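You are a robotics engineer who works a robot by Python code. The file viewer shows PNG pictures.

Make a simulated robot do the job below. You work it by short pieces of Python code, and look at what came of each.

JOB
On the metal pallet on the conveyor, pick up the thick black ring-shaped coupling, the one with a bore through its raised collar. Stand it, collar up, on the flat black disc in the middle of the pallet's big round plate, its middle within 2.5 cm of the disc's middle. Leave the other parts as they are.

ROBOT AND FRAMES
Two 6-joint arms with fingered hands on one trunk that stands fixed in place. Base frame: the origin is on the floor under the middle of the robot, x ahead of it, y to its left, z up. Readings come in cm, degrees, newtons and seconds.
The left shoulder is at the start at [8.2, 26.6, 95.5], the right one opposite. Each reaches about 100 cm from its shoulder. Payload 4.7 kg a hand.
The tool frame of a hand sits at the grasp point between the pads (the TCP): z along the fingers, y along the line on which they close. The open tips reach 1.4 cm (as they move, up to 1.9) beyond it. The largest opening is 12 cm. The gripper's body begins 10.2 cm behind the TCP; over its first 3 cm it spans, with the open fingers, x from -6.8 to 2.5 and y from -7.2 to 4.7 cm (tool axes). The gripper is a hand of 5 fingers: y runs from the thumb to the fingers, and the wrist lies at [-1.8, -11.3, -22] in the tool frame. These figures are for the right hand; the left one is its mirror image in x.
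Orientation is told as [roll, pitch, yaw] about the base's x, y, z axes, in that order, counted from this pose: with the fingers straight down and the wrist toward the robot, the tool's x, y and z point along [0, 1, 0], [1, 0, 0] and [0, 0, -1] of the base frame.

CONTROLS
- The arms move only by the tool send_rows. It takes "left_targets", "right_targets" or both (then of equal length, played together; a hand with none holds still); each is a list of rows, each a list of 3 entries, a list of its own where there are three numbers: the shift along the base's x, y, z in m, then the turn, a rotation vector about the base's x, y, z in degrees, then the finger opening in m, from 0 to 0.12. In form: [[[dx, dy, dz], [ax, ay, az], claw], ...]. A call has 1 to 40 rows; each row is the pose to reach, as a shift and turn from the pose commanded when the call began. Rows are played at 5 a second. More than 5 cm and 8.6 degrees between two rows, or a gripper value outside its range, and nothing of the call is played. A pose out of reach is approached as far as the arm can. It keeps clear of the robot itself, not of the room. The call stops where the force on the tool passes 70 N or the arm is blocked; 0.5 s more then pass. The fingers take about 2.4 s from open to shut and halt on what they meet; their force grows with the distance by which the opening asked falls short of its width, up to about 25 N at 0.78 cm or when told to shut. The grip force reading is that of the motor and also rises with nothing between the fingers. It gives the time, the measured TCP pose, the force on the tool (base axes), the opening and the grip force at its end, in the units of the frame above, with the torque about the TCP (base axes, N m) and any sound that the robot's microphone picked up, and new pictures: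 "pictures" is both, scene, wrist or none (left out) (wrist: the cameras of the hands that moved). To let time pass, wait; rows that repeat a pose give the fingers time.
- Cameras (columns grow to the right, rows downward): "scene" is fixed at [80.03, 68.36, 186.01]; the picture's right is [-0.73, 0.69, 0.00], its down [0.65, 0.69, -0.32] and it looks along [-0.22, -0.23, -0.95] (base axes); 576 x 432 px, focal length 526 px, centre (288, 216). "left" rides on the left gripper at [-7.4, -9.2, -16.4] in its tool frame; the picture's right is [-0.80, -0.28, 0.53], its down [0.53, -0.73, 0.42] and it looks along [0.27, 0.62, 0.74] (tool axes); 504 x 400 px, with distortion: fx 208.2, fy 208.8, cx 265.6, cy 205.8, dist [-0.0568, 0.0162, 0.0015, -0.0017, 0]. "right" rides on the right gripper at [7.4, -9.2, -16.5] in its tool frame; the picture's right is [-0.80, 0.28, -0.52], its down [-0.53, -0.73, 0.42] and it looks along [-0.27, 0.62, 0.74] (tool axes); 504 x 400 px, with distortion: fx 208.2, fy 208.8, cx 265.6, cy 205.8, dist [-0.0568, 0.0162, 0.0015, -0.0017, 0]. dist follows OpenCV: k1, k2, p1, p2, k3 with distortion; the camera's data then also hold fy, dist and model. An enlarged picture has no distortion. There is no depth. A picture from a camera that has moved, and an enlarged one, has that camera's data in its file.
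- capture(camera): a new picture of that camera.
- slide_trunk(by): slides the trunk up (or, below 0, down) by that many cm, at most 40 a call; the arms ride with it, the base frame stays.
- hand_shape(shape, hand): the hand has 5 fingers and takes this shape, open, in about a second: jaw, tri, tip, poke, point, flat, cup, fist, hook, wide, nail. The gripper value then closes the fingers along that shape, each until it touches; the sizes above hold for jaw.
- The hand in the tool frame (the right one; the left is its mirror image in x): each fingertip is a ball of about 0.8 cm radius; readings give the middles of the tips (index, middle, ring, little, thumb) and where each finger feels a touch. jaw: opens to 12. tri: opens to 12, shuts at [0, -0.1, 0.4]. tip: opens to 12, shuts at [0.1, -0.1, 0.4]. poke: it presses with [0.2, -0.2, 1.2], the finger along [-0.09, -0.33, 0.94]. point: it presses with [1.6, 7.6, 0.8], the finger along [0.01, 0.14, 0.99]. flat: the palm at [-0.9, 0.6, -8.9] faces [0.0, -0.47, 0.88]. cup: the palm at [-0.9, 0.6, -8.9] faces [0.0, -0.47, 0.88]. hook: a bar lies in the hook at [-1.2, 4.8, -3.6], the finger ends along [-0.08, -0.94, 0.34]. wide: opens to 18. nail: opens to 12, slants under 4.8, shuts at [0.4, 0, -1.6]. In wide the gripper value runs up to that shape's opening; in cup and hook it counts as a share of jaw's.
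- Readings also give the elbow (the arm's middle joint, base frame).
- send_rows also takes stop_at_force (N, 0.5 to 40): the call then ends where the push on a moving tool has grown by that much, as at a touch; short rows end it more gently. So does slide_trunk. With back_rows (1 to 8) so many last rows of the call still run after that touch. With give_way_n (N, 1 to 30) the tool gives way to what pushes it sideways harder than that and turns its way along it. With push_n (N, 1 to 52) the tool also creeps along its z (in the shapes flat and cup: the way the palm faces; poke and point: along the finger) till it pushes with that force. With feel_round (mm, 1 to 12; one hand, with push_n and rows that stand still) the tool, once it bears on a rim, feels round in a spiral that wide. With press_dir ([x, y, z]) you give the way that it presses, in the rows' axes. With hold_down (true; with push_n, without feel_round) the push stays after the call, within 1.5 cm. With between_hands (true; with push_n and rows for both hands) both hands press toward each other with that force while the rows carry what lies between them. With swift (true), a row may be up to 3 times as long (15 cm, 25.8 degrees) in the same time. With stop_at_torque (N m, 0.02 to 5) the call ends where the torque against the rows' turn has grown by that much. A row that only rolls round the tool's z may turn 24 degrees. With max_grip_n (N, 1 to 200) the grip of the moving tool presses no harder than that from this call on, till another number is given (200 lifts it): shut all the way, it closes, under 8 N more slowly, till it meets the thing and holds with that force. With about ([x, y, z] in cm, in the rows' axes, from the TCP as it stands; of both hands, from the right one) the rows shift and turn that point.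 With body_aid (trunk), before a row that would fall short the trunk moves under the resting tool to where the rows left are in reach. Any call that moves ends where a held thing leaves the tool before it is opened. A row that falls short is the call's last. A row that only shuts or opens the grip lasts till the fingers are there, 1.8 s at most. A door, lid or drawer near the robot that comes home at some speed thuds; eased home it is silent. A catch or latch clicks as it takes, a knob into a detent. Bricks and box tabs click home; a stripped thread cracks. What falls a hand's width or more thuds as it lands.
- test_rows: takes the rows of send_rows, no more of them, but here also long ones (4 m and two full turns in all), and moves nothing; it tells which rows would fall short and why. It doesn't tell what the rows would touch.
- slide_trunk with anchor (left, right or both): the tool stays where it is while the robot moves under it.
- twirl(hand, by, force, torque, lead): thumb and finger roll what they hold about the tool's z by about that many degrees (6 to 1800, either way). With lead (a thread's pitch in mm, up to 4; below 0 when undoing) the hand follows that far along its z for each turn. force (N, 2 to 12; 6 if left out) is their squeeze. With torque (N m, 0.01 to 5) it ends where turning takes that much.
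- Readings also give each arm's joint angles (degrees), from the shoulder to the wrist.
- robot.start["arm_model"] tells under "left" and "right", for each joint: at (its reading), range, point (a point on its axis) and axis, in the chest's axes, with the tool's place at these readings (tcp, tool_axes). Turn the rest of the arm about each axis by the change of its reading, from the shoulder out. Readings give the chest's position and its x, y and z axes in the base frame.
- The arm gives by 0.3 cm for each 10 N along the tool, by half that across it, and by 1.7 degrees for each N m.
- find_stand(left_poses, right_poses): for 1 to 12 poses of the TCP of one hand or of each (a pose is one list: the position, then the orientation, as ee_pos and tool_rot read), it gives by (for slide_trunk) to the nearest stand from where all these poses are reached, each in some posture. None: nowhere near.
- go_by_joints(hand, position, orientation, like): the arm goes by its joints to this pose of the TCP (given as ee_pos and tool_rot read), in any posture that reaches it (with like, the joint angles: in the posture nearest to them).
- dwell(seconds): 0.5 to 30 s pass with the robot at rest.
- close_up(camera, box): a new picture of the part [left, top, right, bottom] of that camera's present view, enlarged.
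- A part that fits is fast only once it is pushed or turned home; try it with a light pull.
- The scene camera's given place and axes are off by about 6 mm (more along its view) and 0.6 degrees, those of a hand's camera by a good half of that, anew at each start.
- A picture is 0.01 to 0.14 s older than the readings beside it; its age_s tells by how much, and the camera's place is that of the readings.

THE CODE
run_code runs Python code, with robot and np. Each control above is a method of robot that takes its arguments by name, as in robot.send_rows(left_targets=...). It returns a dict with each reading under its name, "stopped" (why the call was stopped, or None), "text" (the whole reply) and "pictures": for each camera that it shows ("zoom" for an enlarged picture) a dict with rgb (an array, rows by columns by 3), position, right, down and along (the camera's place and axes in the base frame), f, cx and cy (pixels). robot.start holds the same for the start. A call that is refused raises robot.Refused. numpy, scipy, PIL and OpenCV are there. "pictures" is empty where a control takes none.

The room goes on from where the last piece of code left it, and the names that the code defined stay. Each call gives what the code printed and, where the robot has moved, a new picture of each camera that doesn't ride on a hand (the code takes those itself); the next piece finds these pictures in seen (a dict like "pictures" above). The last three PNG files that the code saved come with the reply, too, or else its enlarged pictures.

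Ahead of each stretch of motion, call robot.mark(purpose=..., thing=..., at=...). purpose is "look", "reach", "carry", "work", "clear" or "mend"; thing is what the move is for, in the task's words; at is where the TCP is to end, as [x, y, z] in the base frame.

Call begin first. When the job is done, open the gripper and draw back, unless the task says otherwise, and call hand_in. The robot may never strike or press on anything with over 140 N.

Request:
begin()

```text
The code runs in /workdir/runs/start0.
clock: 0.0
left_ee_pos: [39.94, 43.76, 113.74]
left_tool_rot: [0.0, 0.1, 0.0]
left_wrist_force: [0.0, 0.0, -0.1]
left_ft_torque: [-0.01, 0.03, -0.02]
left_gripper_width: 11.98
left_grip_force: 0.1
left_shape: jaw
left_fingertips: [[-0.73, 6.82, 0.37], [1.32, 6.85, 0.51], [3.25, 6.97, 0.07], [5.13, 6.79, -2.27], [0.03, -6.91, 0.27]]
left_joint angles: [33.4, 136.6, 0.0, 110.8, 129.7, -71.3, 25.3]
left_elbow: [-0.42, 56.47, 125.24]
right_ee_pos: [70.03, 11.4, 116.85]
right_tool_rot: [-0.1, 0.0, -0.1]
right_wrist_force: [0.4, 0.4, -0.6]
right_ft_torque: [0.03, 0.02, -0.02]
right_gripper_width: 11.94
right_grip_force: 0.1
right_shape: jaw
right_fingertips: [[0.69, 6.85, 0.4], [-1.29, 6.84, 0.54], [-3.32, 6.91, -0.01], [-5.15, 6.67, -2.21], [-0.02, -6.88, 0.3]]
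right_joint angles: [116.6, -0.6, 0.0, 40.9, 10.4, -115.1, 32.8]
right_elbow: [44.16, -7.07, 114.57]
trunk travel left (down, up): [-42.8, 51.2]
chest position: [0.4, 0.19, 95.04]
chest axes: [[1.0, 0.0, -0.0032], [0.0, 1.0, -0.0025], [0.0032, 0.0025, 1.0]]
at 0 s; pictures: scene
```

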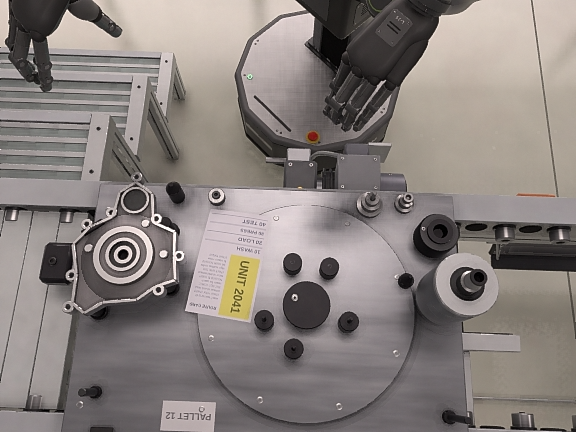

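```python
from PIL import Image
import json
print(robot.start.keys())
sc=robot.start['pictures']['scene']
print({k:v for k,v in sc.items() if k!='rgb'})
print(robot.start['arm_model'])
def save(p,name,scale=1):
    im=Image.fromarray(p['rgb'])
    if scale!=1: im=im.resize((im.width*scale,im.height*scale),Image.LANCZOS)
    im.save(name)
save(sc,'s0.png',2)
z1=robot.close_up(camera='scene',box=[390,180,510,330]); 
z2=robot.close_up(camera='scene',box=[240,240,380,370]);
for z in (z1,z2): print({k:(v if k!='rgb' else v.shape) for k,v in z['pictures']['zoom'].items()})
save(z1['pictures']['zoom'],'z1.png');save(z2['pictures']['zoom'],'z2.png')
```

```text
dict_keys(['stopped', 'text', 'clock', 'left_ee_pos', 'left_tool_rot', 'left_wrist_force', 'left_ft_torque', 'left_gripper_width', 'left_grip_force', 'left_shape', 'left_fingertips', 'left_joint angles', 'left_elbow', 'right_ee_pos', 'right_tool_rot', 'right_wrist_force', 'right_ft_torque', 'right_gripper_width', 'right_grip_force', 'right_shape', 'right_fingertips', 'right_joint angles', 'right_elbow', 'trunk travel left (down, up)', 'chest position', 'chest axes', 'pictures', 'arm_model'])
{'position': array([ 80.03,  68.36, 186.01]), 'right': array([-0.7264,  0.6873,  0.    ]), 'down': array([ 0.6516,  0.6887, -0.3179]), 'along': array([-0.2185, -0.2309, -0.9481]), 'f': 525.5, 'cx': 288.0, 'cy': 216.0, 'age_s': 0.095}
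{'left': {'at': [33.38, 136.59, 0.0, 110.82, 129.74, -71.28, 25.28], 'range': [[-66.0, 170.0], [-23.0, 147.0], [0.0, 0.0], [2.0, 144.0], [-164.0, 164.0], [-115.0, 115.0], [-172.0, 172.0]], 'point': [[6.69, 18.89, 0.1], [7.92, 26.33, 0.48], [4.43, 35.42, 8.8], [-1.0, 56.09, 29.94], [8.27, 53.82, 35.25], [27.68, 44.83, 41.07], [31.02, 44.85, 36.7]], 'axis': [[0.001, -0.9546, -0.2979], [0.8333, -0.1639, 0.5279], [0.0, 0.0, 0.0], [0.4811, 0.6854, -0.5466], [-0.8757, 0.4054, -0.2624], [-0.3396, -0.9033, -0.262], [-0.6061, -0.0028, 0.7954]], 'slides': [False, False, False, False, False, False, False], 'tcp': [39.14, 43.13, 19.1], 'tool_axes': [[-0.0001, 1.0, 0.0035], [1.0, 0.0, 0.0054], [0.0054, 0.0035, -1.0]]}, 'right': {'at': [116.58, -0.63, 0.0, 40.9, 10.41, -115.12, 32.81], 'range': [[-66.0, 170.0], [-23.0, 147.0], [0.0, 0.0], [2.0, 144.0], [-164.0, 164.0], [-115.0, 115.0], [-172.0, 172.0]], 'point': [[6.69, -19.37, 0.01], [8.68, -25.98, 3.08], [19.57, -20.63, 7.19], [43.53, -7.31, 19.52], [50.07, -1.98, 26.47], [57.79, 8.82, 44.23], [61.12, 8.83, 39.86]], 'axis': [[-0.0009, -0.9561, 0.2931], [0.4502, -0.2621, -0.8536], [0.0, 0.0, 0.0], [0.2723, -0.8701, 0.4108], [0.3481, 0.4871, 0.801], [0.43, -0.8422, 0.3253], [0.6065, 0.0025, -0.7951]], 'slides': [False, False, False, False, False, False, False], 'tcp': [69.26, 10.68, 22.27], 'tool_axes': [[0.0011, 1.0, 0.0039], [1.0, -0.0011, 0.0058], [0.0058, 0.0039, -1.0]]}}
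{'position': array([ 80.03,  68.36, 186.01]), 'right': array([-0.7264,  0.6873,  0.    ]), 'down': array([ 0.6516,  0.6887, -0.3179]), 'along': array([-0.2185, -0.2309, -0.9481]), 'f': 1513.4, 'cx': -178.6, 'cy': 103.7, 'age_s': 0.095, 'rgb': (432, 576, 3)}
{'position': array([ 80.03,  68.36, 186.01]), 'right': array([-0.7264,  0.6873,  0.    ]), 'down': array([ 0.6516,  0.6887, -0.3179]), 'along': array([-0.2185, -0.2309, -0.9481]), 'f': 1746.2, 'cx': 214.9, 'cy': -79.8, 'age_s': 0.095, 'rgb': (432, 576, 3)}
at 0 s; pictures: s0.png, z1.png, z2.png
```

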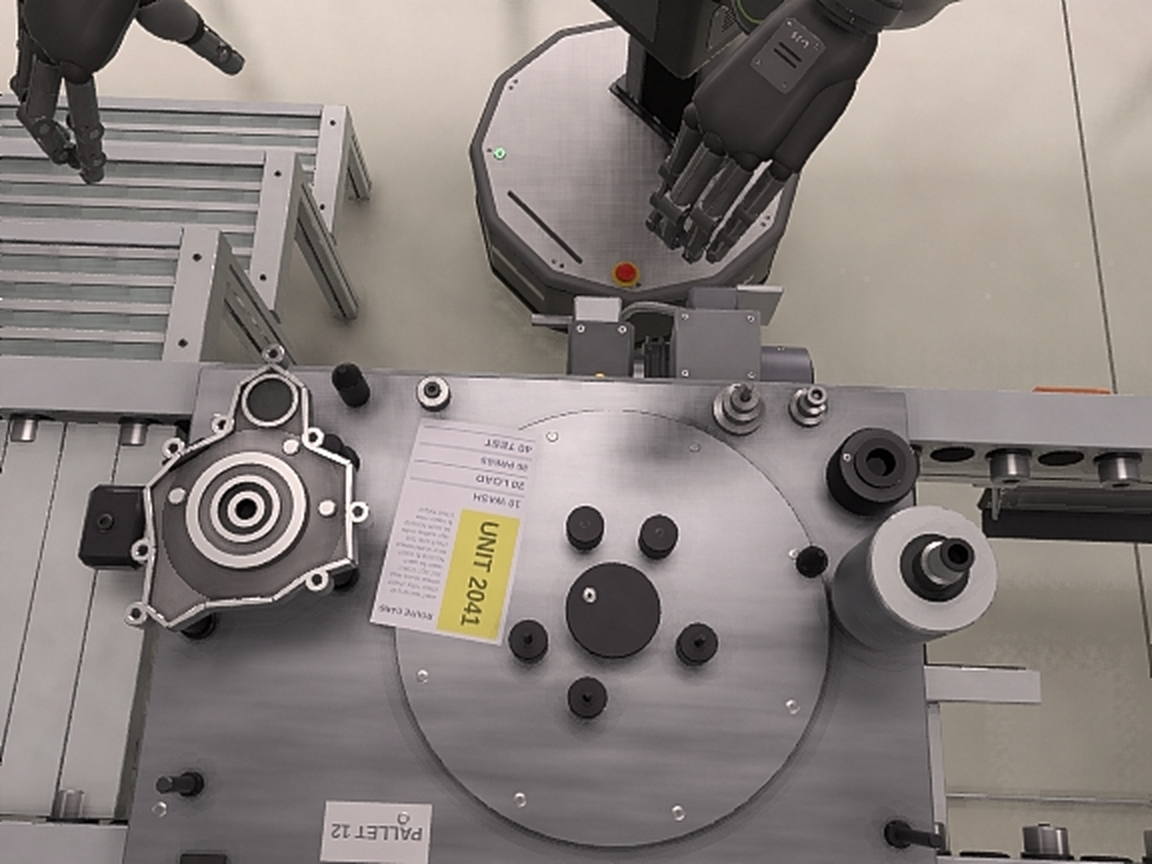

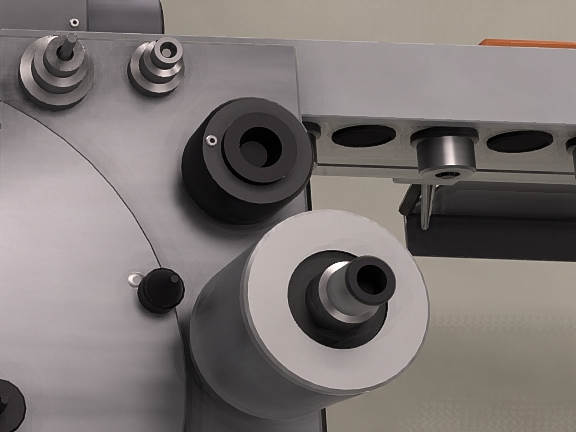

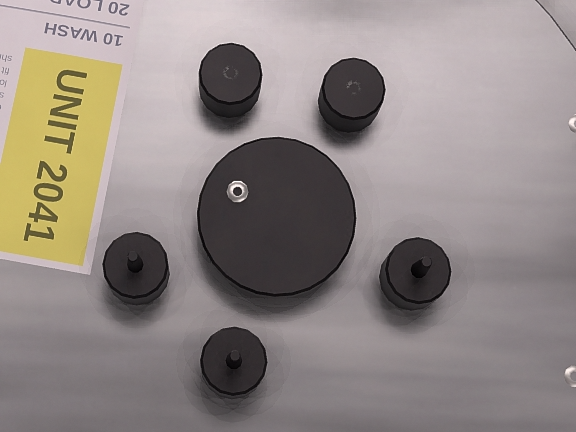

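```python
L0=robot.capture(camera='left')['pictures']['left']; R0=robot.capture(camera='right')['pictures']['right']
for p in (L0,R0): print({k:(v if k!='rgb' else v.shape) for k,v in p.items()})
save(L0,'l0.png',2);save(R0,'r0.png',2)
z3=robot.close_up(camera='scene',box=[400,205,472,265])['pictures']['zoom']; save(z3,'z3.png',2)
print({k:(v if k!='rgb' else v.shape) for k,v in z3.items()})
```

```text
{'position': array([ 30.7 ,  36.34, 130.17]), 'right': array([-0.2801, -0.804 , -0.5245]), 'down': array([-0.733 ,  0.5319, -0.424 ]), 'along': array([ 0.6199,  0.2657, -0.7383]), 'f': 208.2, 'cx': 265.6, 'cy': 205.8, 'fy': 208.8, 'dist': array([-0.0568,  0.0162,  0.0015, -0.0017,  0.    ]), 'model': 'radial', 'age_s': 0.024, 'rgb': (400, 504, 3)}
{'position': array([ 60.66,  18.68, 133.2 ]), 'right': array([ 0.2776, -0.8039,  0.526 ]), 'down': array([-0.7341, -0.5306, -0.4237]), 'along': array([ 0.6197, -0.2686, -0.7374]), 'f': 208.2, 'cx': 265.6, 'cy': 205.8, 'fy': 208.8, 'dist': array([-0.0568,  0.0162,  0.0015, -0.0017,  0.    ]), 'model': 'radial', 'age_s': 0.035, 'rgb': (400, 504, 3)}
{'position': array([ 80.03,  68.36, 186.01]), 'right': array([-0.7264,  0.6873,  0.    ]), 'down': array([ 0.6516,  0.6887, -0.3179]), 'along': array([-0.2185, -0.2309, -0.9481]), 'f': 3783.4, 'cx': -777.6, 'cy': 79.2, 'age_s': 0.095, 'rgb': (432, 576, 3)}
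at 0 s; pictures: l0.png, r0.png, z3.png
```

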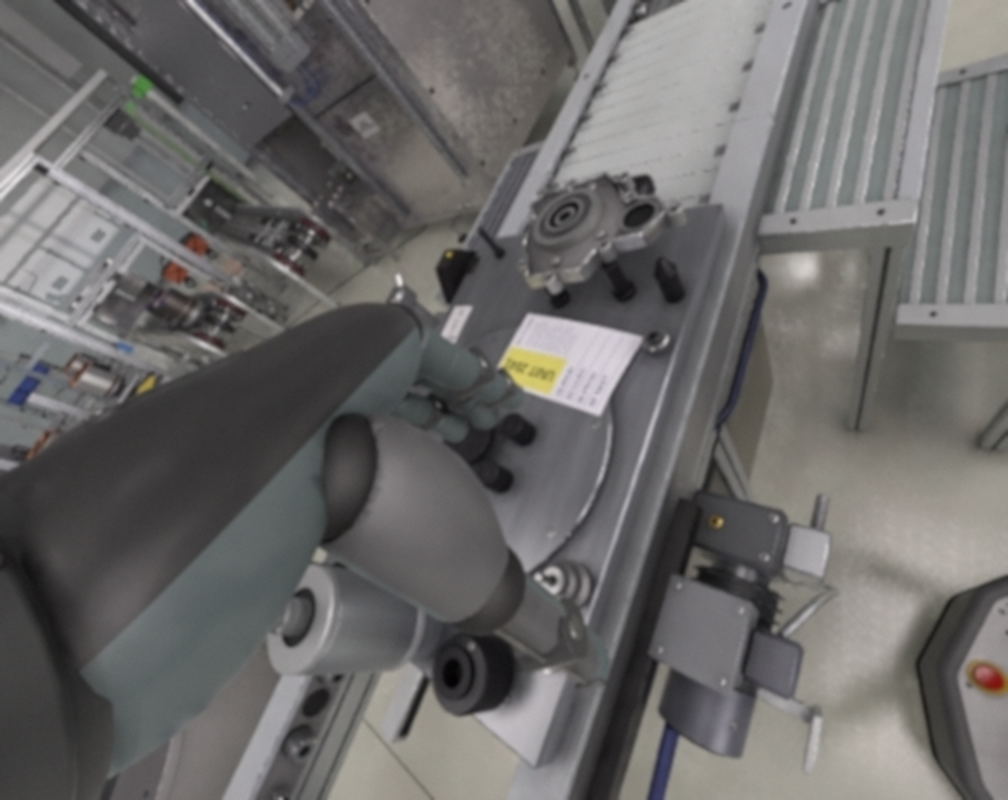

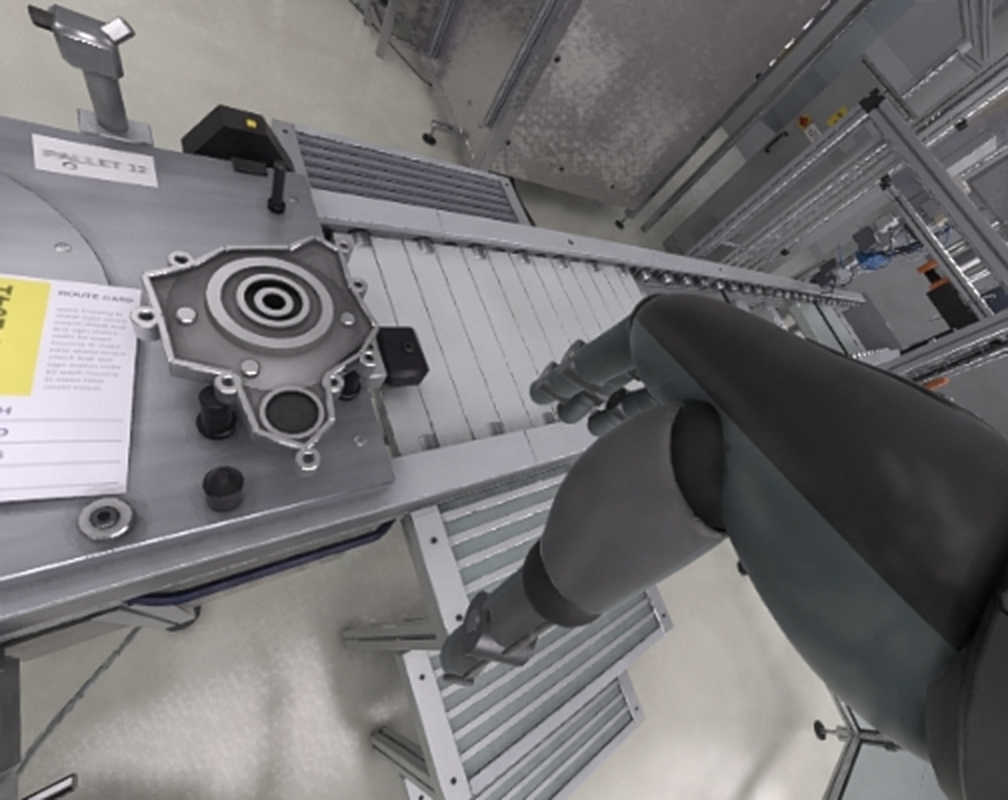

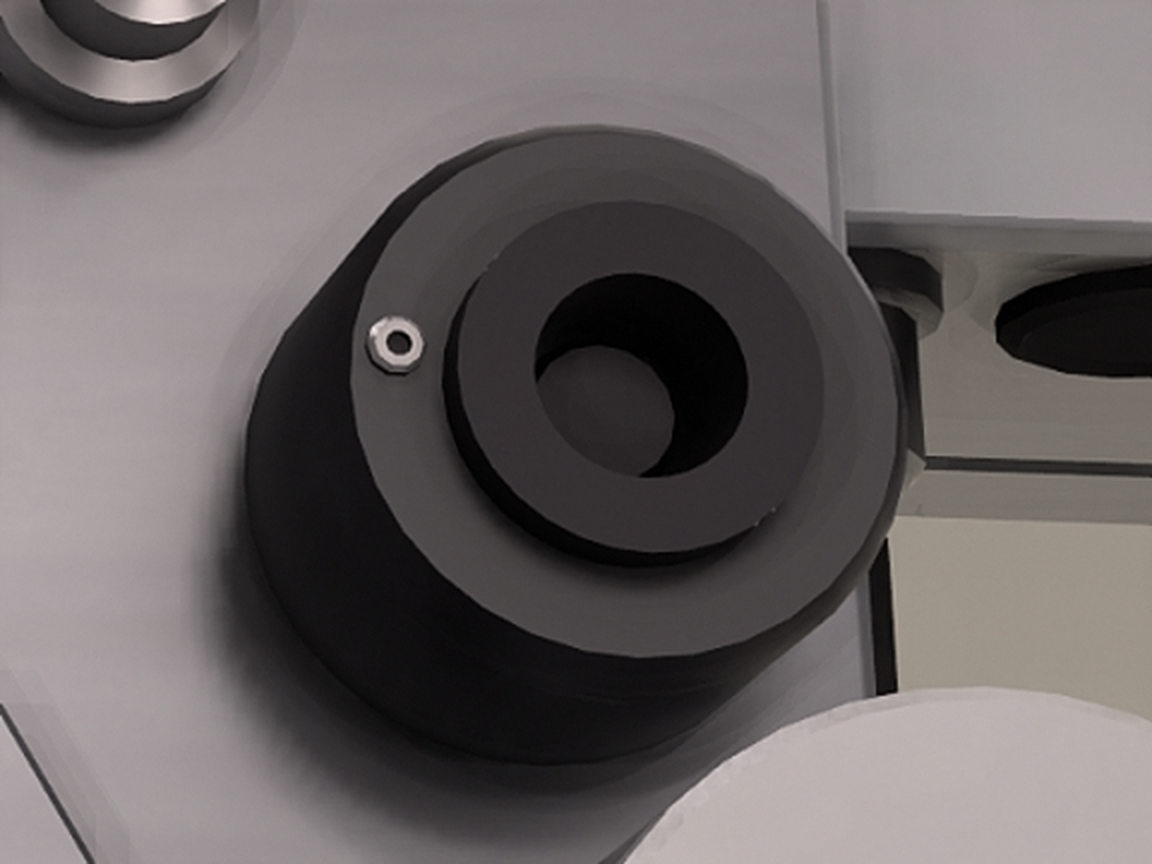

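```python
zl1=robot.close_up(camera='left',box=[190,270,316,370])['pictures']['zoom']; save(zl1,'zl1.png',2)
zl2=robot.close_up(camera='left',box=[210,145,336,255])['pictures']['zoom']; save(zl2,'zl2.png',2)
zl3=robot.close_up(camera='left',box=[120,250,246,360])['pictures']['zoom']; save(zl3,'zl3.png',2)
for z in (zl1,zl2,zl3): print({k:(v if k!='rgb' else v.shape) for k,v in z.items()})
```

```text
{'position': array([ 30.7 ,  36.34, 130.17]), 'right': array([-0.2801, -0.804 , -0.5245]), 'down': array([-0.733 ,  0.5319, -0.424 ]), 'along': array([ 0.6199,  0.2657, -0.7383]), 'f': 787.6, 'cx': 300.1, 'cy': -243.1, 'age_s': 0.024, 'rgb': (396, 504, 3)}
{'position': array([ 30.7 ,  36.34, 130.17]), 'right': array([-0.2801, -0.804 , -0.5245]), 'down': array([-0.733 ,  0.5319, -0.424 ]), 'along': array([ 0.6199,  0.2657, -0.7383]), 'f': 741.9, 'cx': 224.5, 'cy': 219.0, 'age_s': 0.024, 'rgb': (396, 504, 3)}
{'position': array([ 30.7 ,  36.34, 130.17]), 'right': array([-0.2801, -0.804 , -0.5245]), 'down': array([-0.733 ,  0.5319, -0.424 ]), 'along': array([ 0.6199,  0.2657, -0.7383]), 'f': 713.5, 'cx': 544.3, 'cy': -151.3, 'age_s': 0.024, 'rgb': (396, 504, 3)}
at 0 s; pictures: zl1.png, zl2.png, zl3.png
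```

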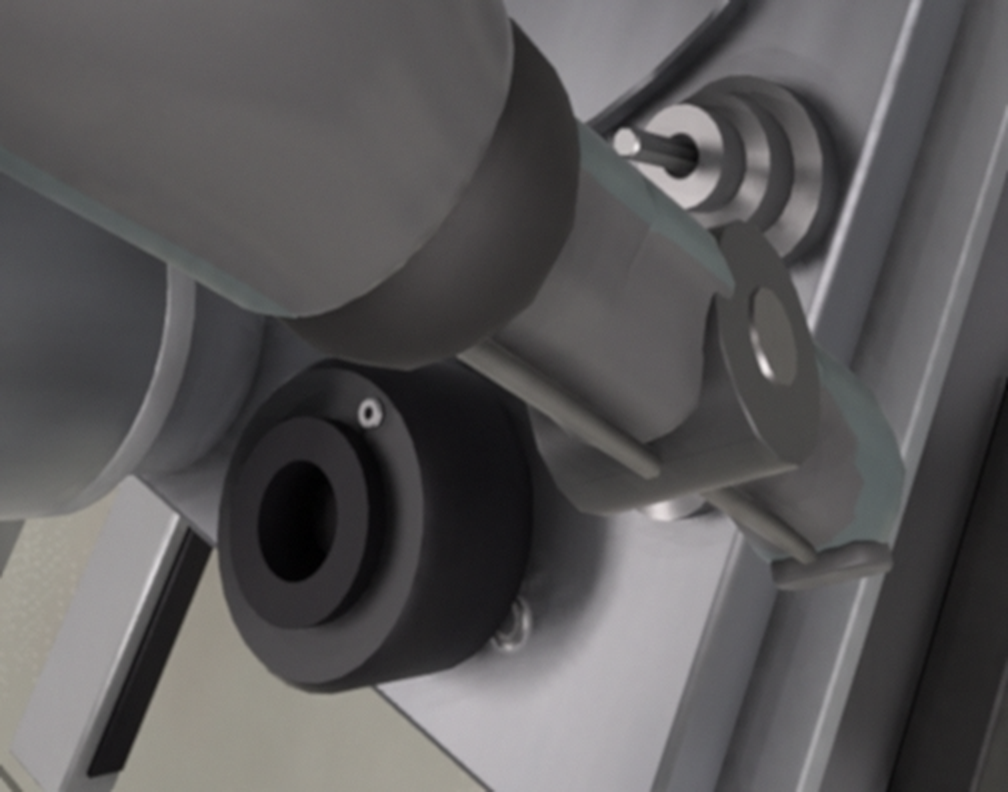

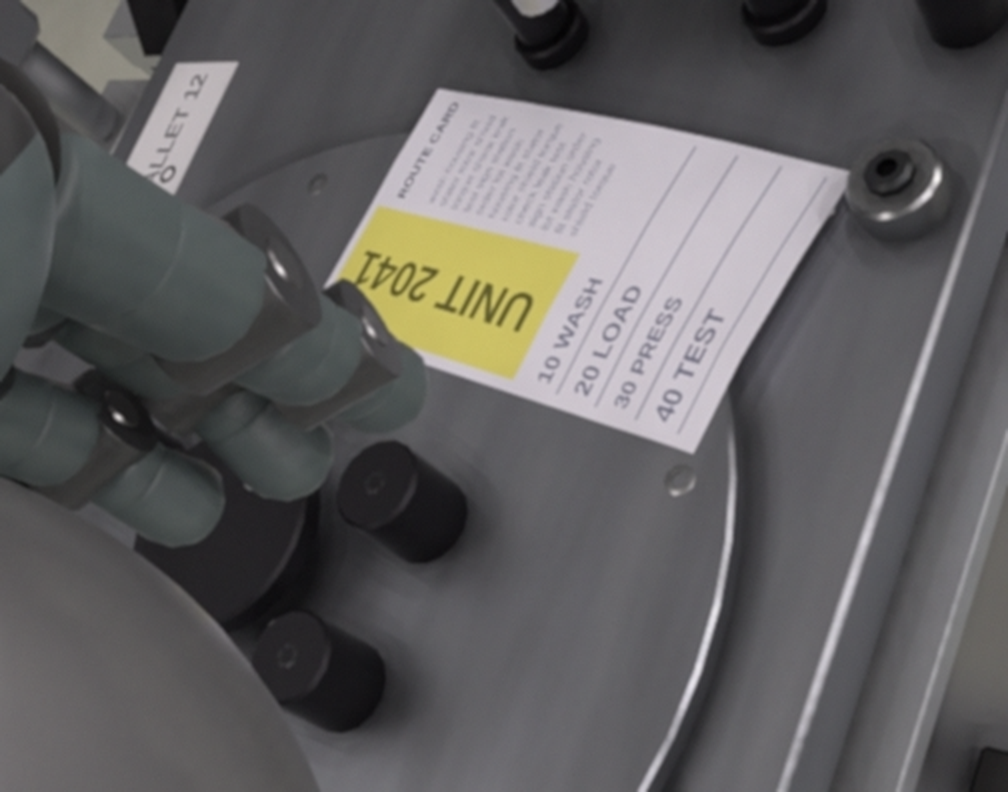

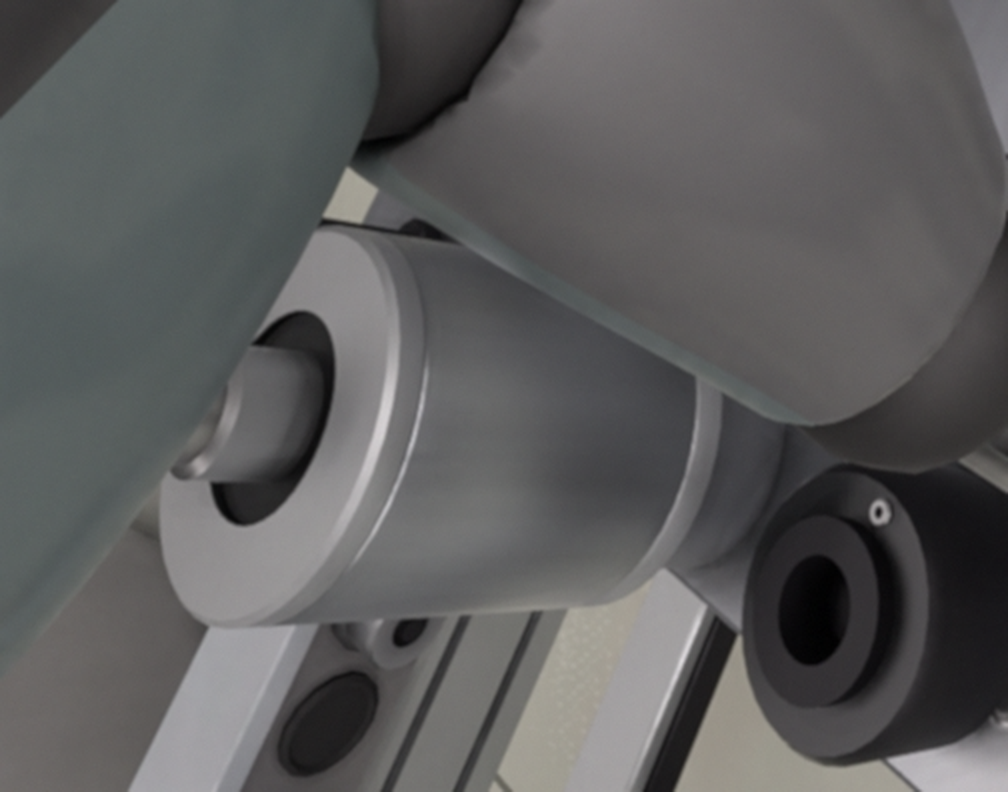

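```python
import cv2
def ray(p,u,v,s=1):
    # u,v in picture scaled by s
    u=(u+0.5)/s-0.5 if s!=1 else u; v=(v+0.5)/s-0.5 if s!=1 else v
    if 'dist' in p and p.get('dist') is not None:
        K=np.array([[p['f'],0,p['cx']],[0,p['fy'],p['cy']],[0,0,1]])
        x,y=cv2.undistortPoints(np.array([[[u,v]]],float),K,np.array(p['dist']))[0,0]
    else: x,y=(u-p['cx'])/p['f'],(v-p['cy'])/p['f']
    d=p['along']+x*p['right']+y*p['down']
    return np.array(p['position'],float),d/np.linalg.norm(d)
def tri(*rs):
    A=np.zeros((3,3));b=np.zeros(3)
    for o,d in rs:
        M=np.eye(3)-np.outer(d,d);A+=M;b+=M@o
    X=np.linalg.solve(A,b)
    return X.round(2),[round(float(np.linalg.norm(np.cross(X-o,d))),2) for o,d in rs]
def onz(r,z):
    o,d=r;return (o+d*(z-o[2])/d[2]).round(2)
def proj(p,X):
    X=np.atleast_2d(np.array(X,float))-p['position']
    c=np.stack([X@p['right'],X@p['down'],X@p['along']],1)
    if 'dist' in p:
        K=np.array([[p['f'],0,p['cx']],[0,p['fy'],p['cy']],[0,0,1]])
        return cv2.projectPoints(c,np.zeros(3),np.zeros(3),K,np.array(p['dist']))[0][:,0]
    return np.stack([p['cx']+p['f']*c[:,0]/c[:,2],p['cy']+p['f']*c[:,1]/c[:,2]],1)
Z1=z1['pictures']['zoom'];Z2=z2['pictures']['zoom']
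print('bore',tri(ray(z3,641,375,2),ray(zl1,298,521,2)))
print('screw',tri(ray(z3,397,342,2),ray(zl1,370,412,2)))
print('post1',tri(ray(Z2,230,73),ray(zl2,376,483,2)))
print('post2',tri(ray(Z2,353,87),ray(zl2,287,657,2)))
print('platescrew',tri(ray(sc,552,436,2),ray(zl2,680,481,2)))
print('card corner',tri(ray(sc,370,622,2),ray(zl2,439,89,2),ray(R0,140,290,2)))
print('yellow corner',tri(ray(sc,463,508,2),ray(zl2,578,254,2)))
print('pin top',tri(ray(Z1,71,39),ray(zl1,627,142,2)))
print('bolt',tri(ray(sc,432,389,2),ray(zl2,887,167,2),ray(R0,105,517,2)))
print('platescrew2',tri(ray(sc,422,677,2),ray(zl2,317,183,2),ray(R0,62,247,2)))
print('rotor top',tri(ray(Z1,337,300),ray(zl3,272,418,2)))
print('pallet corner',tri(ray(Z1,297,46),ray(L0,534,766,2)))
print('pallet corner2',tri(ray(sc,200,367,2),ray(L0,722,206,2),ray(R0,394,485,2)))
```

```text
bore (array([39.52, 67.47, 92.51]), [0.45, 0.45])
screw (array([41.28, 65.  , 91.99]), [0.45, 0.45])
post1 (array([63.52, 52.94, 91.66]), [0.58, 0.58])
post2 (array([59.08, 58.17, 91.75]), [0.6, 0.6])
platescrew (array([59.18, 43.69, 88.03]), [0.64, 0.64])
card corner (array([83.67, 45.58, 88.33]), [0.8, 0.58, 0.27])
yellow corner (array([70.41, 43.24, 88.29]), [0.63, 0.63])
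pin top (array([43.7 , 54.24, 94.12]), [0.46, 0.46])
bolt (array([64.77, 32.47, 89.39]), [0.69, 0.56, 0.21])
platescrew2 (array([83.41, 52.61, 88.37]), [0.77, 0.58, 0.24])
rotor top (array([ 47.75,  76.38, 103.54]), [0.53, 0.53])
pallet corner (array([30.02, 64.14, 87.21]), [0.24, 0.24])
pallet corner2 (array([79.81, 13.91, 86.66]), [1.11, 0.72, 0.44])
at 0 s; pictures: none, as the robot has not moved
```

```python
z4=robot.close_up(camera='scene',box=[345,180,425,240])['pictures']['zoom']; save(z4,'z4.png',2)
z5=robot.close_up(camera='scene',box=[245,245,365,365])['pictures']['zoom']; save(z5,'z5.png',2)
z6=robot.close_up(camera='scene',box=[270,275,342,335])['pictures']['zoom']; save(z6,'z6.png',2)
for z in (z4,z5,z6): print({k:z[k] for k in ('f','cx','cy')})
```

```text
{'f': 3783.4, 'cx': -410.4, 'cy': 259.2}
{'f': 1891.7, 'cx': 226.8, 'cy': -104.4}
{'f': 3783.4, 'cx': 158.4, 'cy': -424.8}
at 0 s; pictures: z4.png, z5.png, z6.png
```

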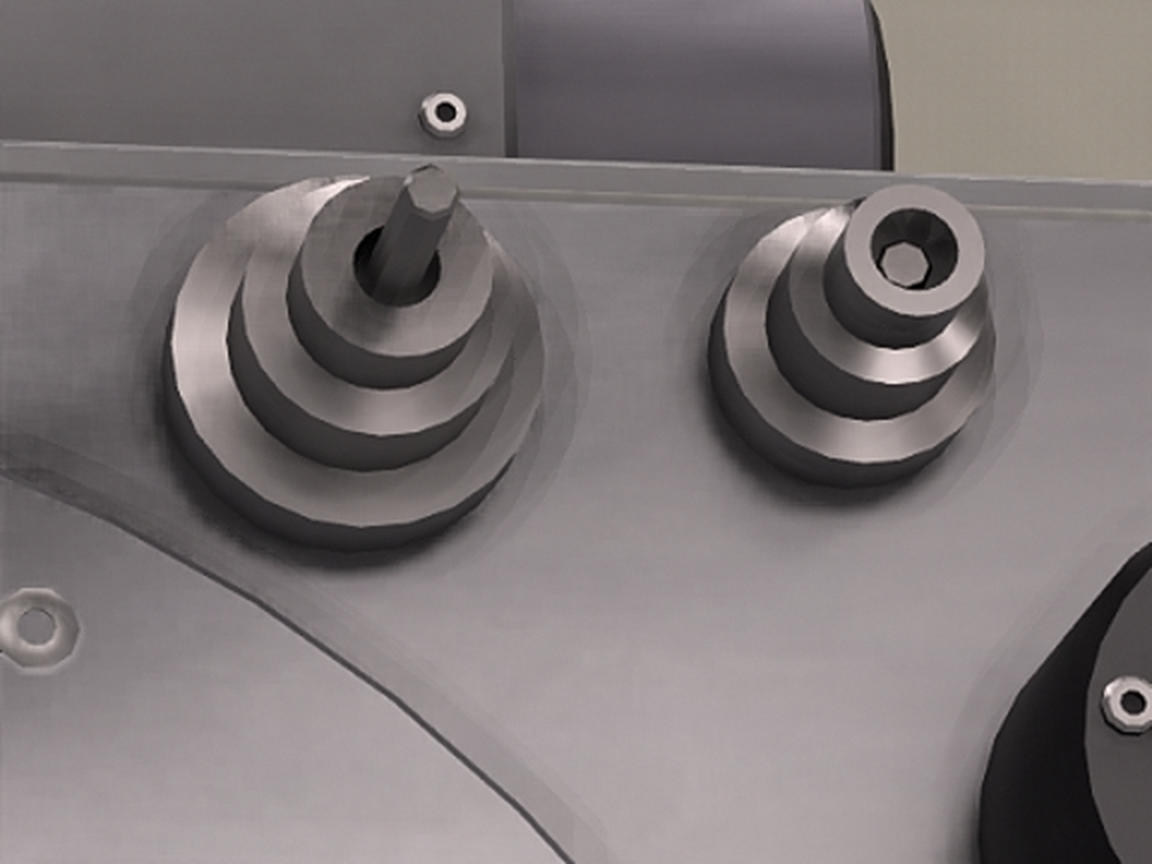

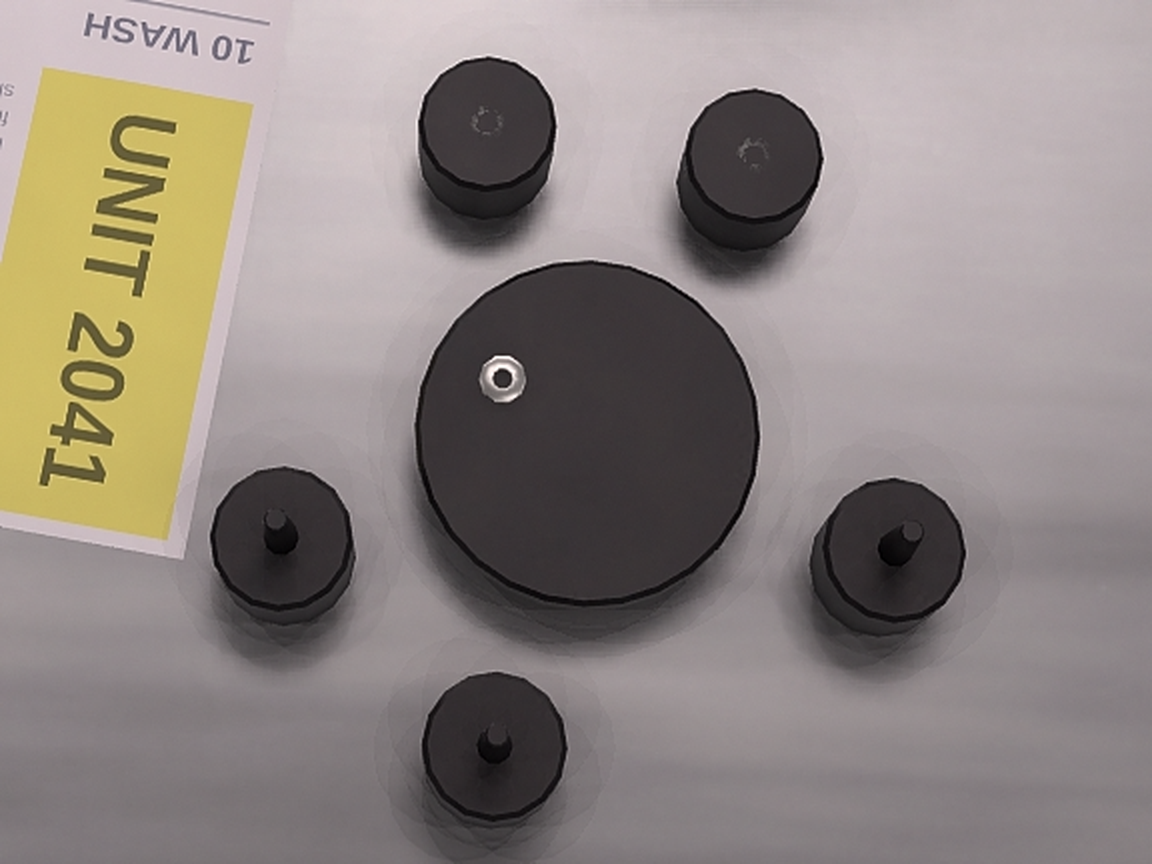

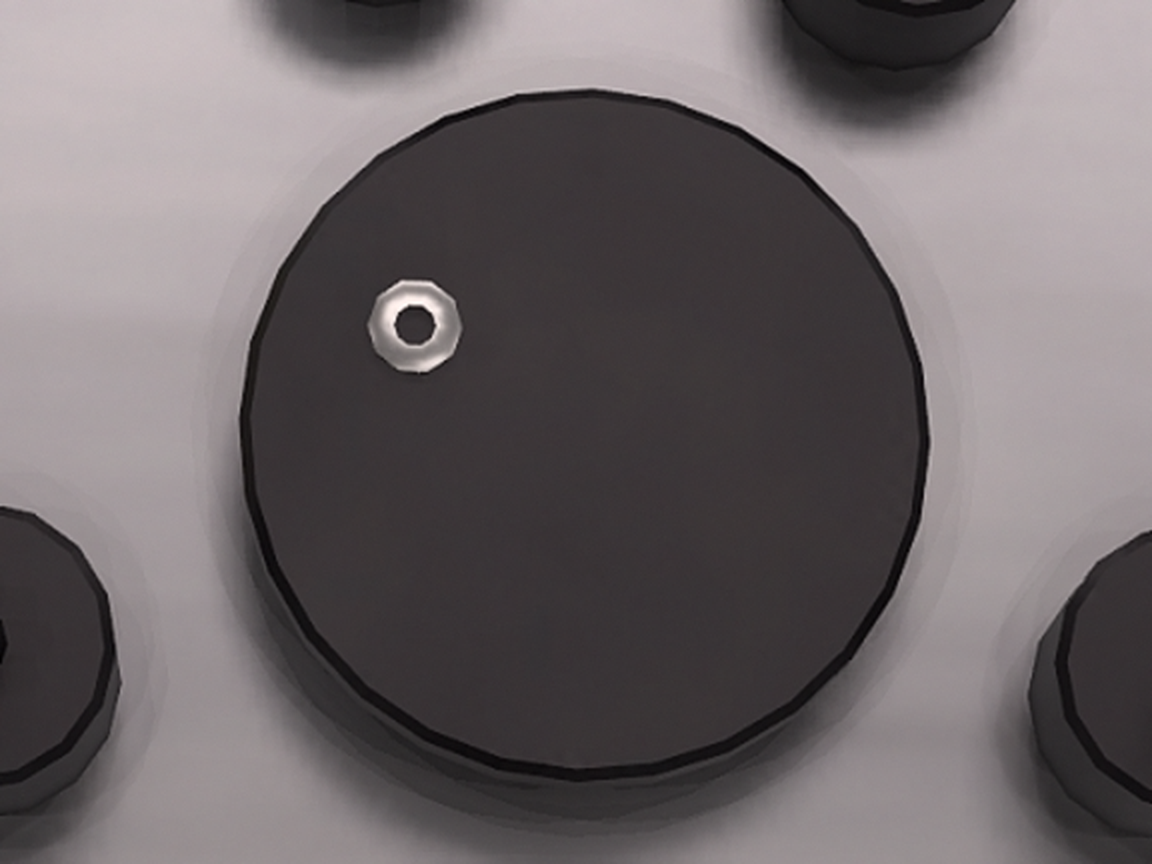

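```python
from scipy.spatial.transform import Rotation as Rot
from PIL import ImageDraw
R0m=np.array([[0,1,0],[1,0,0],[0,0,-1]],float).T
def toolR(rpy): return Rot.from_euler('xyz',rpy,degrees=True).as_matrix()@R0m
def tips(st,h): return np.array(st[h+'_ee_pos'])+np.array(st[h+'_fingertips'])@toolR(st[h+'_tool_rot']).T
def overlay(p,pts,name,s=2,lines=(),r=3):
    im=Image.fromarray(p['rgb']).resize((p['rgb'].shape[1]*s,p['rgb'].shape[0]*s),Image.LANCZOS)
    d=ImageDraw.Draw(im)
    if len(pts):
      for u,v in proj(p,pts):
        u=(u+.5)*s-.5;v=(v+.5)*s-.5
        d.ellipse([u-r,v-r,u+r,v+r],outline=(255,0,0))
    for L in lines:
        q=(proj(p,L)+.5)*s-.5
        d.line([tuple(x) for x in q],fill=(0,255,0),width=1)
    im.save(name)
z7=robot.close_up(camera='scene',box=[0,5,128,101])['pictures']['zoom']
z8=robot.close_up(camera='scene',box=[305,65,405,140])['pictures']['zoom']
overlay(z7,tips(robot.start,'right'),'z7.png');overlay(z8,tips(robot.start,'left'),'z8.png')
print((proj(z7,tips(robot.start,'right'))*2+.5).round(),(proj(z8,tips(robot.start,'left'))*2+.5).round())
for z in (z7,z8): print({k:z[k] for k in ('f','cx','cy')})
overlay(L0,tips(robot.start,'left'),'l0o.png')
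```

```text
[[ 431.  789.]
 [ 367.  719.]
 [ 280.  627.]
 [ 168.  474.]
 [1055.  290.]] [[ 304.  557.]
 [ 409.  661.]
 [ 508.  744.]
 [ 642.  745.]
 [1038.  -10.]]
{'f': 2364.7, 'cx': 1296.0, 'cy': 949.5}
{'f': 3026.8, 'cx': -97.9, 'cy': 869.8}
at 0 s; pictures: z7.png, z8.png, l0o.png
```

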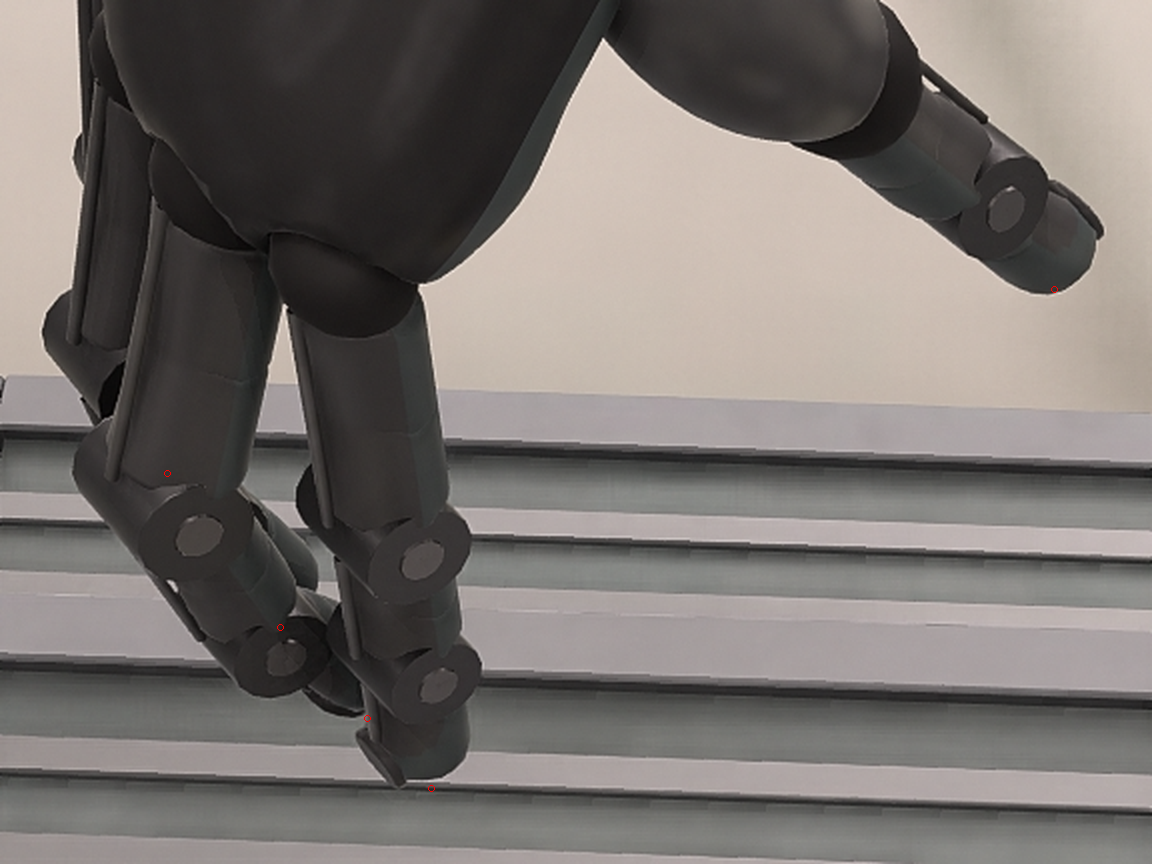

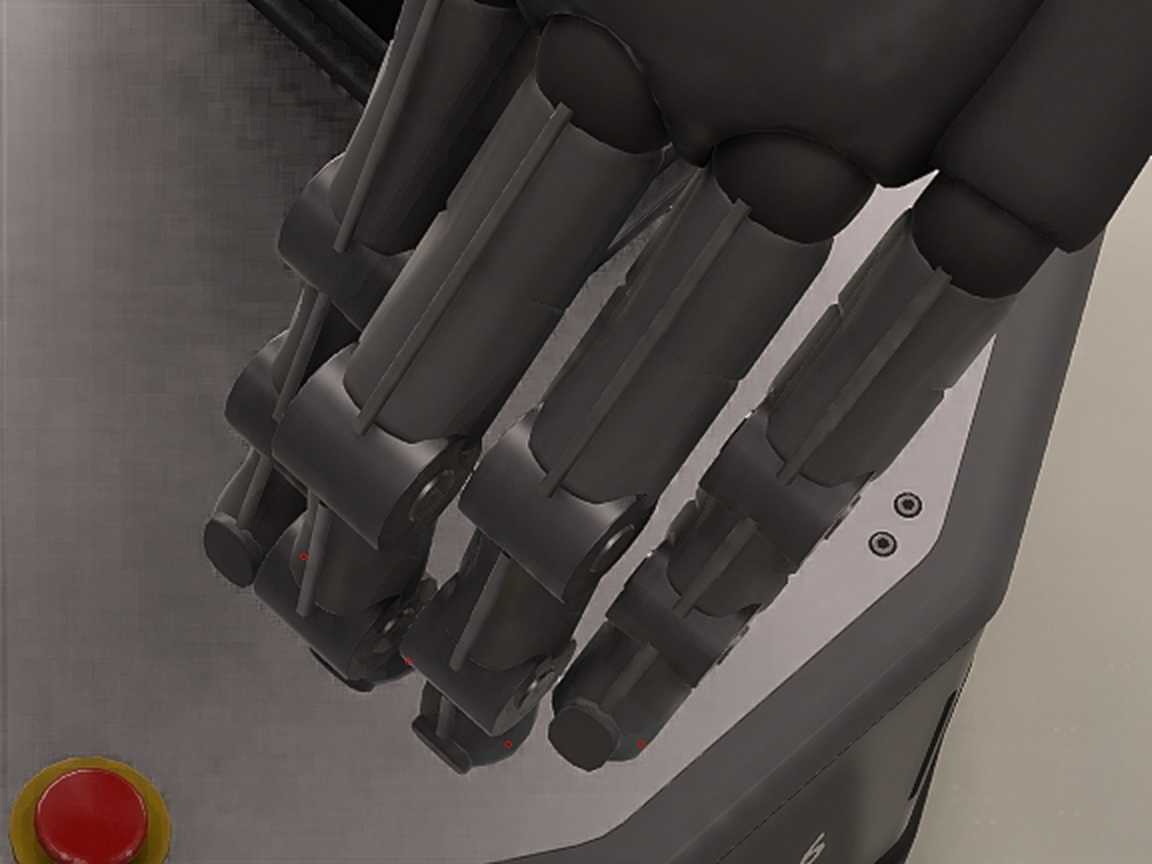

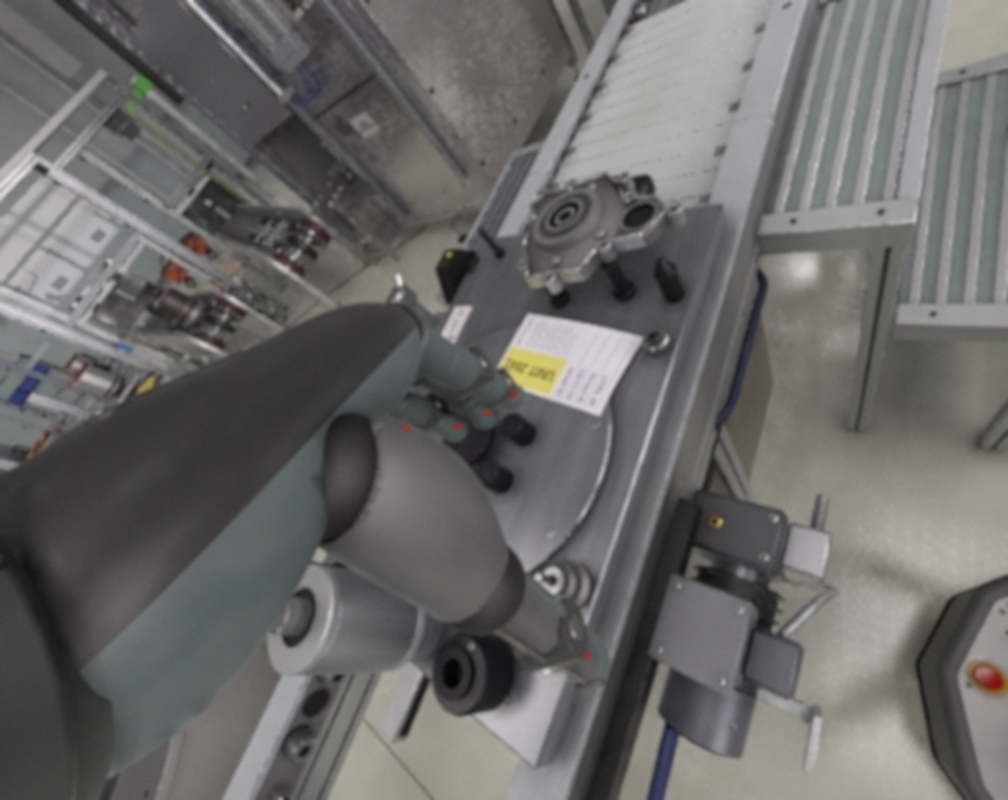

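```python
from scipy.optimize import least_squares
def corr(p,c):
    q=dict(p);B=np.stack([p['right'],p['down'],p['along']],1)
    B2=B@Rot.from_rotvec(np.radians(c[3:6])).as_matrix()
    q['position']=p['position']+B@c[:3];q['right'],q['down'],q['along']=B2.T
    return q
# obs: (cam id, picture, u, v, scale, sigma in picture px)
OBS={
'bore':[('s',z3,641,375,2,3),('l',zl1,298,521,2,2)],
'screw':[('s',z3,397,342,2,3),('l',zl1,370,412,2,2)],
'post1':[('s',z5,487,121,2,2),('l',zl2,376,483,2,2)],
'post2':[('s',z5,753,153,2,2),('l',zl2,287,657,2,2)],
'ps1':[('s',sc,552,436,2,1),('l',zl2,680,481,2,2)],
'card':[('s',sc,370,622,2,1),('l',zl2,439,89,2,2),('r',R0,140,290,2,1.5)],
'yel':[('s',z5,42,68,2,2),('l',zl2,578,254,2,2)],
'yel2':[('s',z5,253,104,2,2),('l',zl2,515,378,2,2)],
'pin':[('s',z4,432,188,2,3),('l',zl1,627,142,2,2)],
'bolt':[('s',sc,432,389,2,1),('l',zl2,887,167,2,2),('r',R0,105,517,2,1.5)],
'ps2':[('s',sc,422,677,2,1),('l',zl2,317,183,2,2),('r',R0,62,247,2,1.5)],
'hous':[('s',sc,245,509,2,1),('l',L0,565,214,2,1.5),('r',R0,273,301,2,1)],
'lug':[('s',sc,273,352,2,1),('r',R0,308,459,2,1)],
'lug2':[('s',sc,359,512,2,1),('r',R0,144,317,2,1)],
'blk':[('s',sc,105,521,2,1),('r',R0,408,347,2,1)],
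'pal':[('s',sc,403,818,2,1),('r',R0,70,165,2,1)],
'box1':[('s',z4,445,112,2,3),('l',L0,742,583,2,1.5)],
}
OBS.pop('box1')
tr,tl=tips(robot.start,'right'),tips(robot.start,'left')
KN=[('s',z7,1047,243,2,10,tr[4]),('s',z7,418,728,2,10,tr[0]),('s',z8,600,715,2,12,tl[3]),('s',z8,480,715,2,12,tl[2]),('s',z8,255,530,2,15,tl[0])]
def BA(OBS,KN):
    names=list(OBS);X0=np.array([tri(*[ray(o[1],o[2],o[3],o[4]) for o in OBS[n]])[0] for n in names])
    sig={'s':np.array([.4,.4,.7,.4,.4,.4]),'l':np.array([.22,.22,.3,.22,.22,.22]),'r':np.array([.22,.22,.3,.22,.22,.22])}
    def f(x):
        C={'s':x[:6],'l':x[6:12],'r':x[12:18]};r=[C[k]/sig[k] for k in C]
        for n,X in zip(names,x[18:].reshape(-1,3)):
            for c,p,u,v,s,sg in OBS[n]: r.append(((proj(corr(p,C[c]),X)[0]+.5)*s-.5-[u,v])/sg)
        for c,p,u,v,s,sg,X in KN: r.append(((proj(corr(p,C[c]),X)[0]+.5)*s-.5-[u,v])/sg)
        return np.concatenate(r)
    o=least_squares(f,np.r_[np.zeros(18),X0.ravel()])
    x=o.x;cov=np.linalg.inv(o.jac.T@o.jac);sd=np.sqrt(np.diag(cov))
    print('cost',o.cost,'max res',np.abs(o.fun).max())
    C={'s':x[:6],'l':x[6:12],'r':x[12:18]}
    for k in C: print(k,C[k].round(2))
    P=dict(zip(names,x[18:].reshape(-1,3)))
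    for n,s in zip(names,sd[18:].reshape(-1,3)): print(n,P[n].round(2),s.round(2))
    return C,P
C,P=BA(OBS,KN)
```

```text
cost 10.232894021124425 max res 1.3465135530706056
s [ 0.11  0.11 -0.48 -0.36  0.33 -0.54]
l [ 0.05 -0.14 -0.07  0.05  0.05 -0.01]
r [ 0.26 -0.04  0.12  0.02  0.11 -0.11]
bore [39.41 68.14 92.01] [0.17 0.18 0.3 ]
screw [41.2  65.64 91.47] [0.16 0.17 0.3 ]
post1 [63.68 53.42 91.25] [0.12 0.13 0.3 ]
post2 [59.24 58.72 91.3 ] [0.13 0.14 0.3 ]
ps1 [59.34 44.13 87.48] [0.14 0.13 0.33]
card [84.18 45.96 87.59] [0.18 0.15 0.35]
yel [70.8  43.68 87.66] [0.13 0.13 0.33]
yel2 [67.32 48.18 87.52] [0.13 0.13 0.33]
pin [43.64 54.7  93.7 ] [0.14 0.13 0.28]
bolt [65.05 32.63 88.61] [0.13 0.14 0.32]
ps2 [83.9  53.09 87.65] [0.18 0.15 0.36]
hous [85.48 33.08 96.86] [0.16 0.15 0.3 ]
lug [74.52 22.22 95.32] [0.14 0.17 0.35]
lug2 [78.39 39.5  95.12] [0.14 0.14 0.31]
blk [96.59 21.38 87.92] [0.23 0.21 0.42]
pal [93.19 61.12 86.65] [0.22 0.18 0.41]
at 0 s; pictures: none, as the robot has not moved
```

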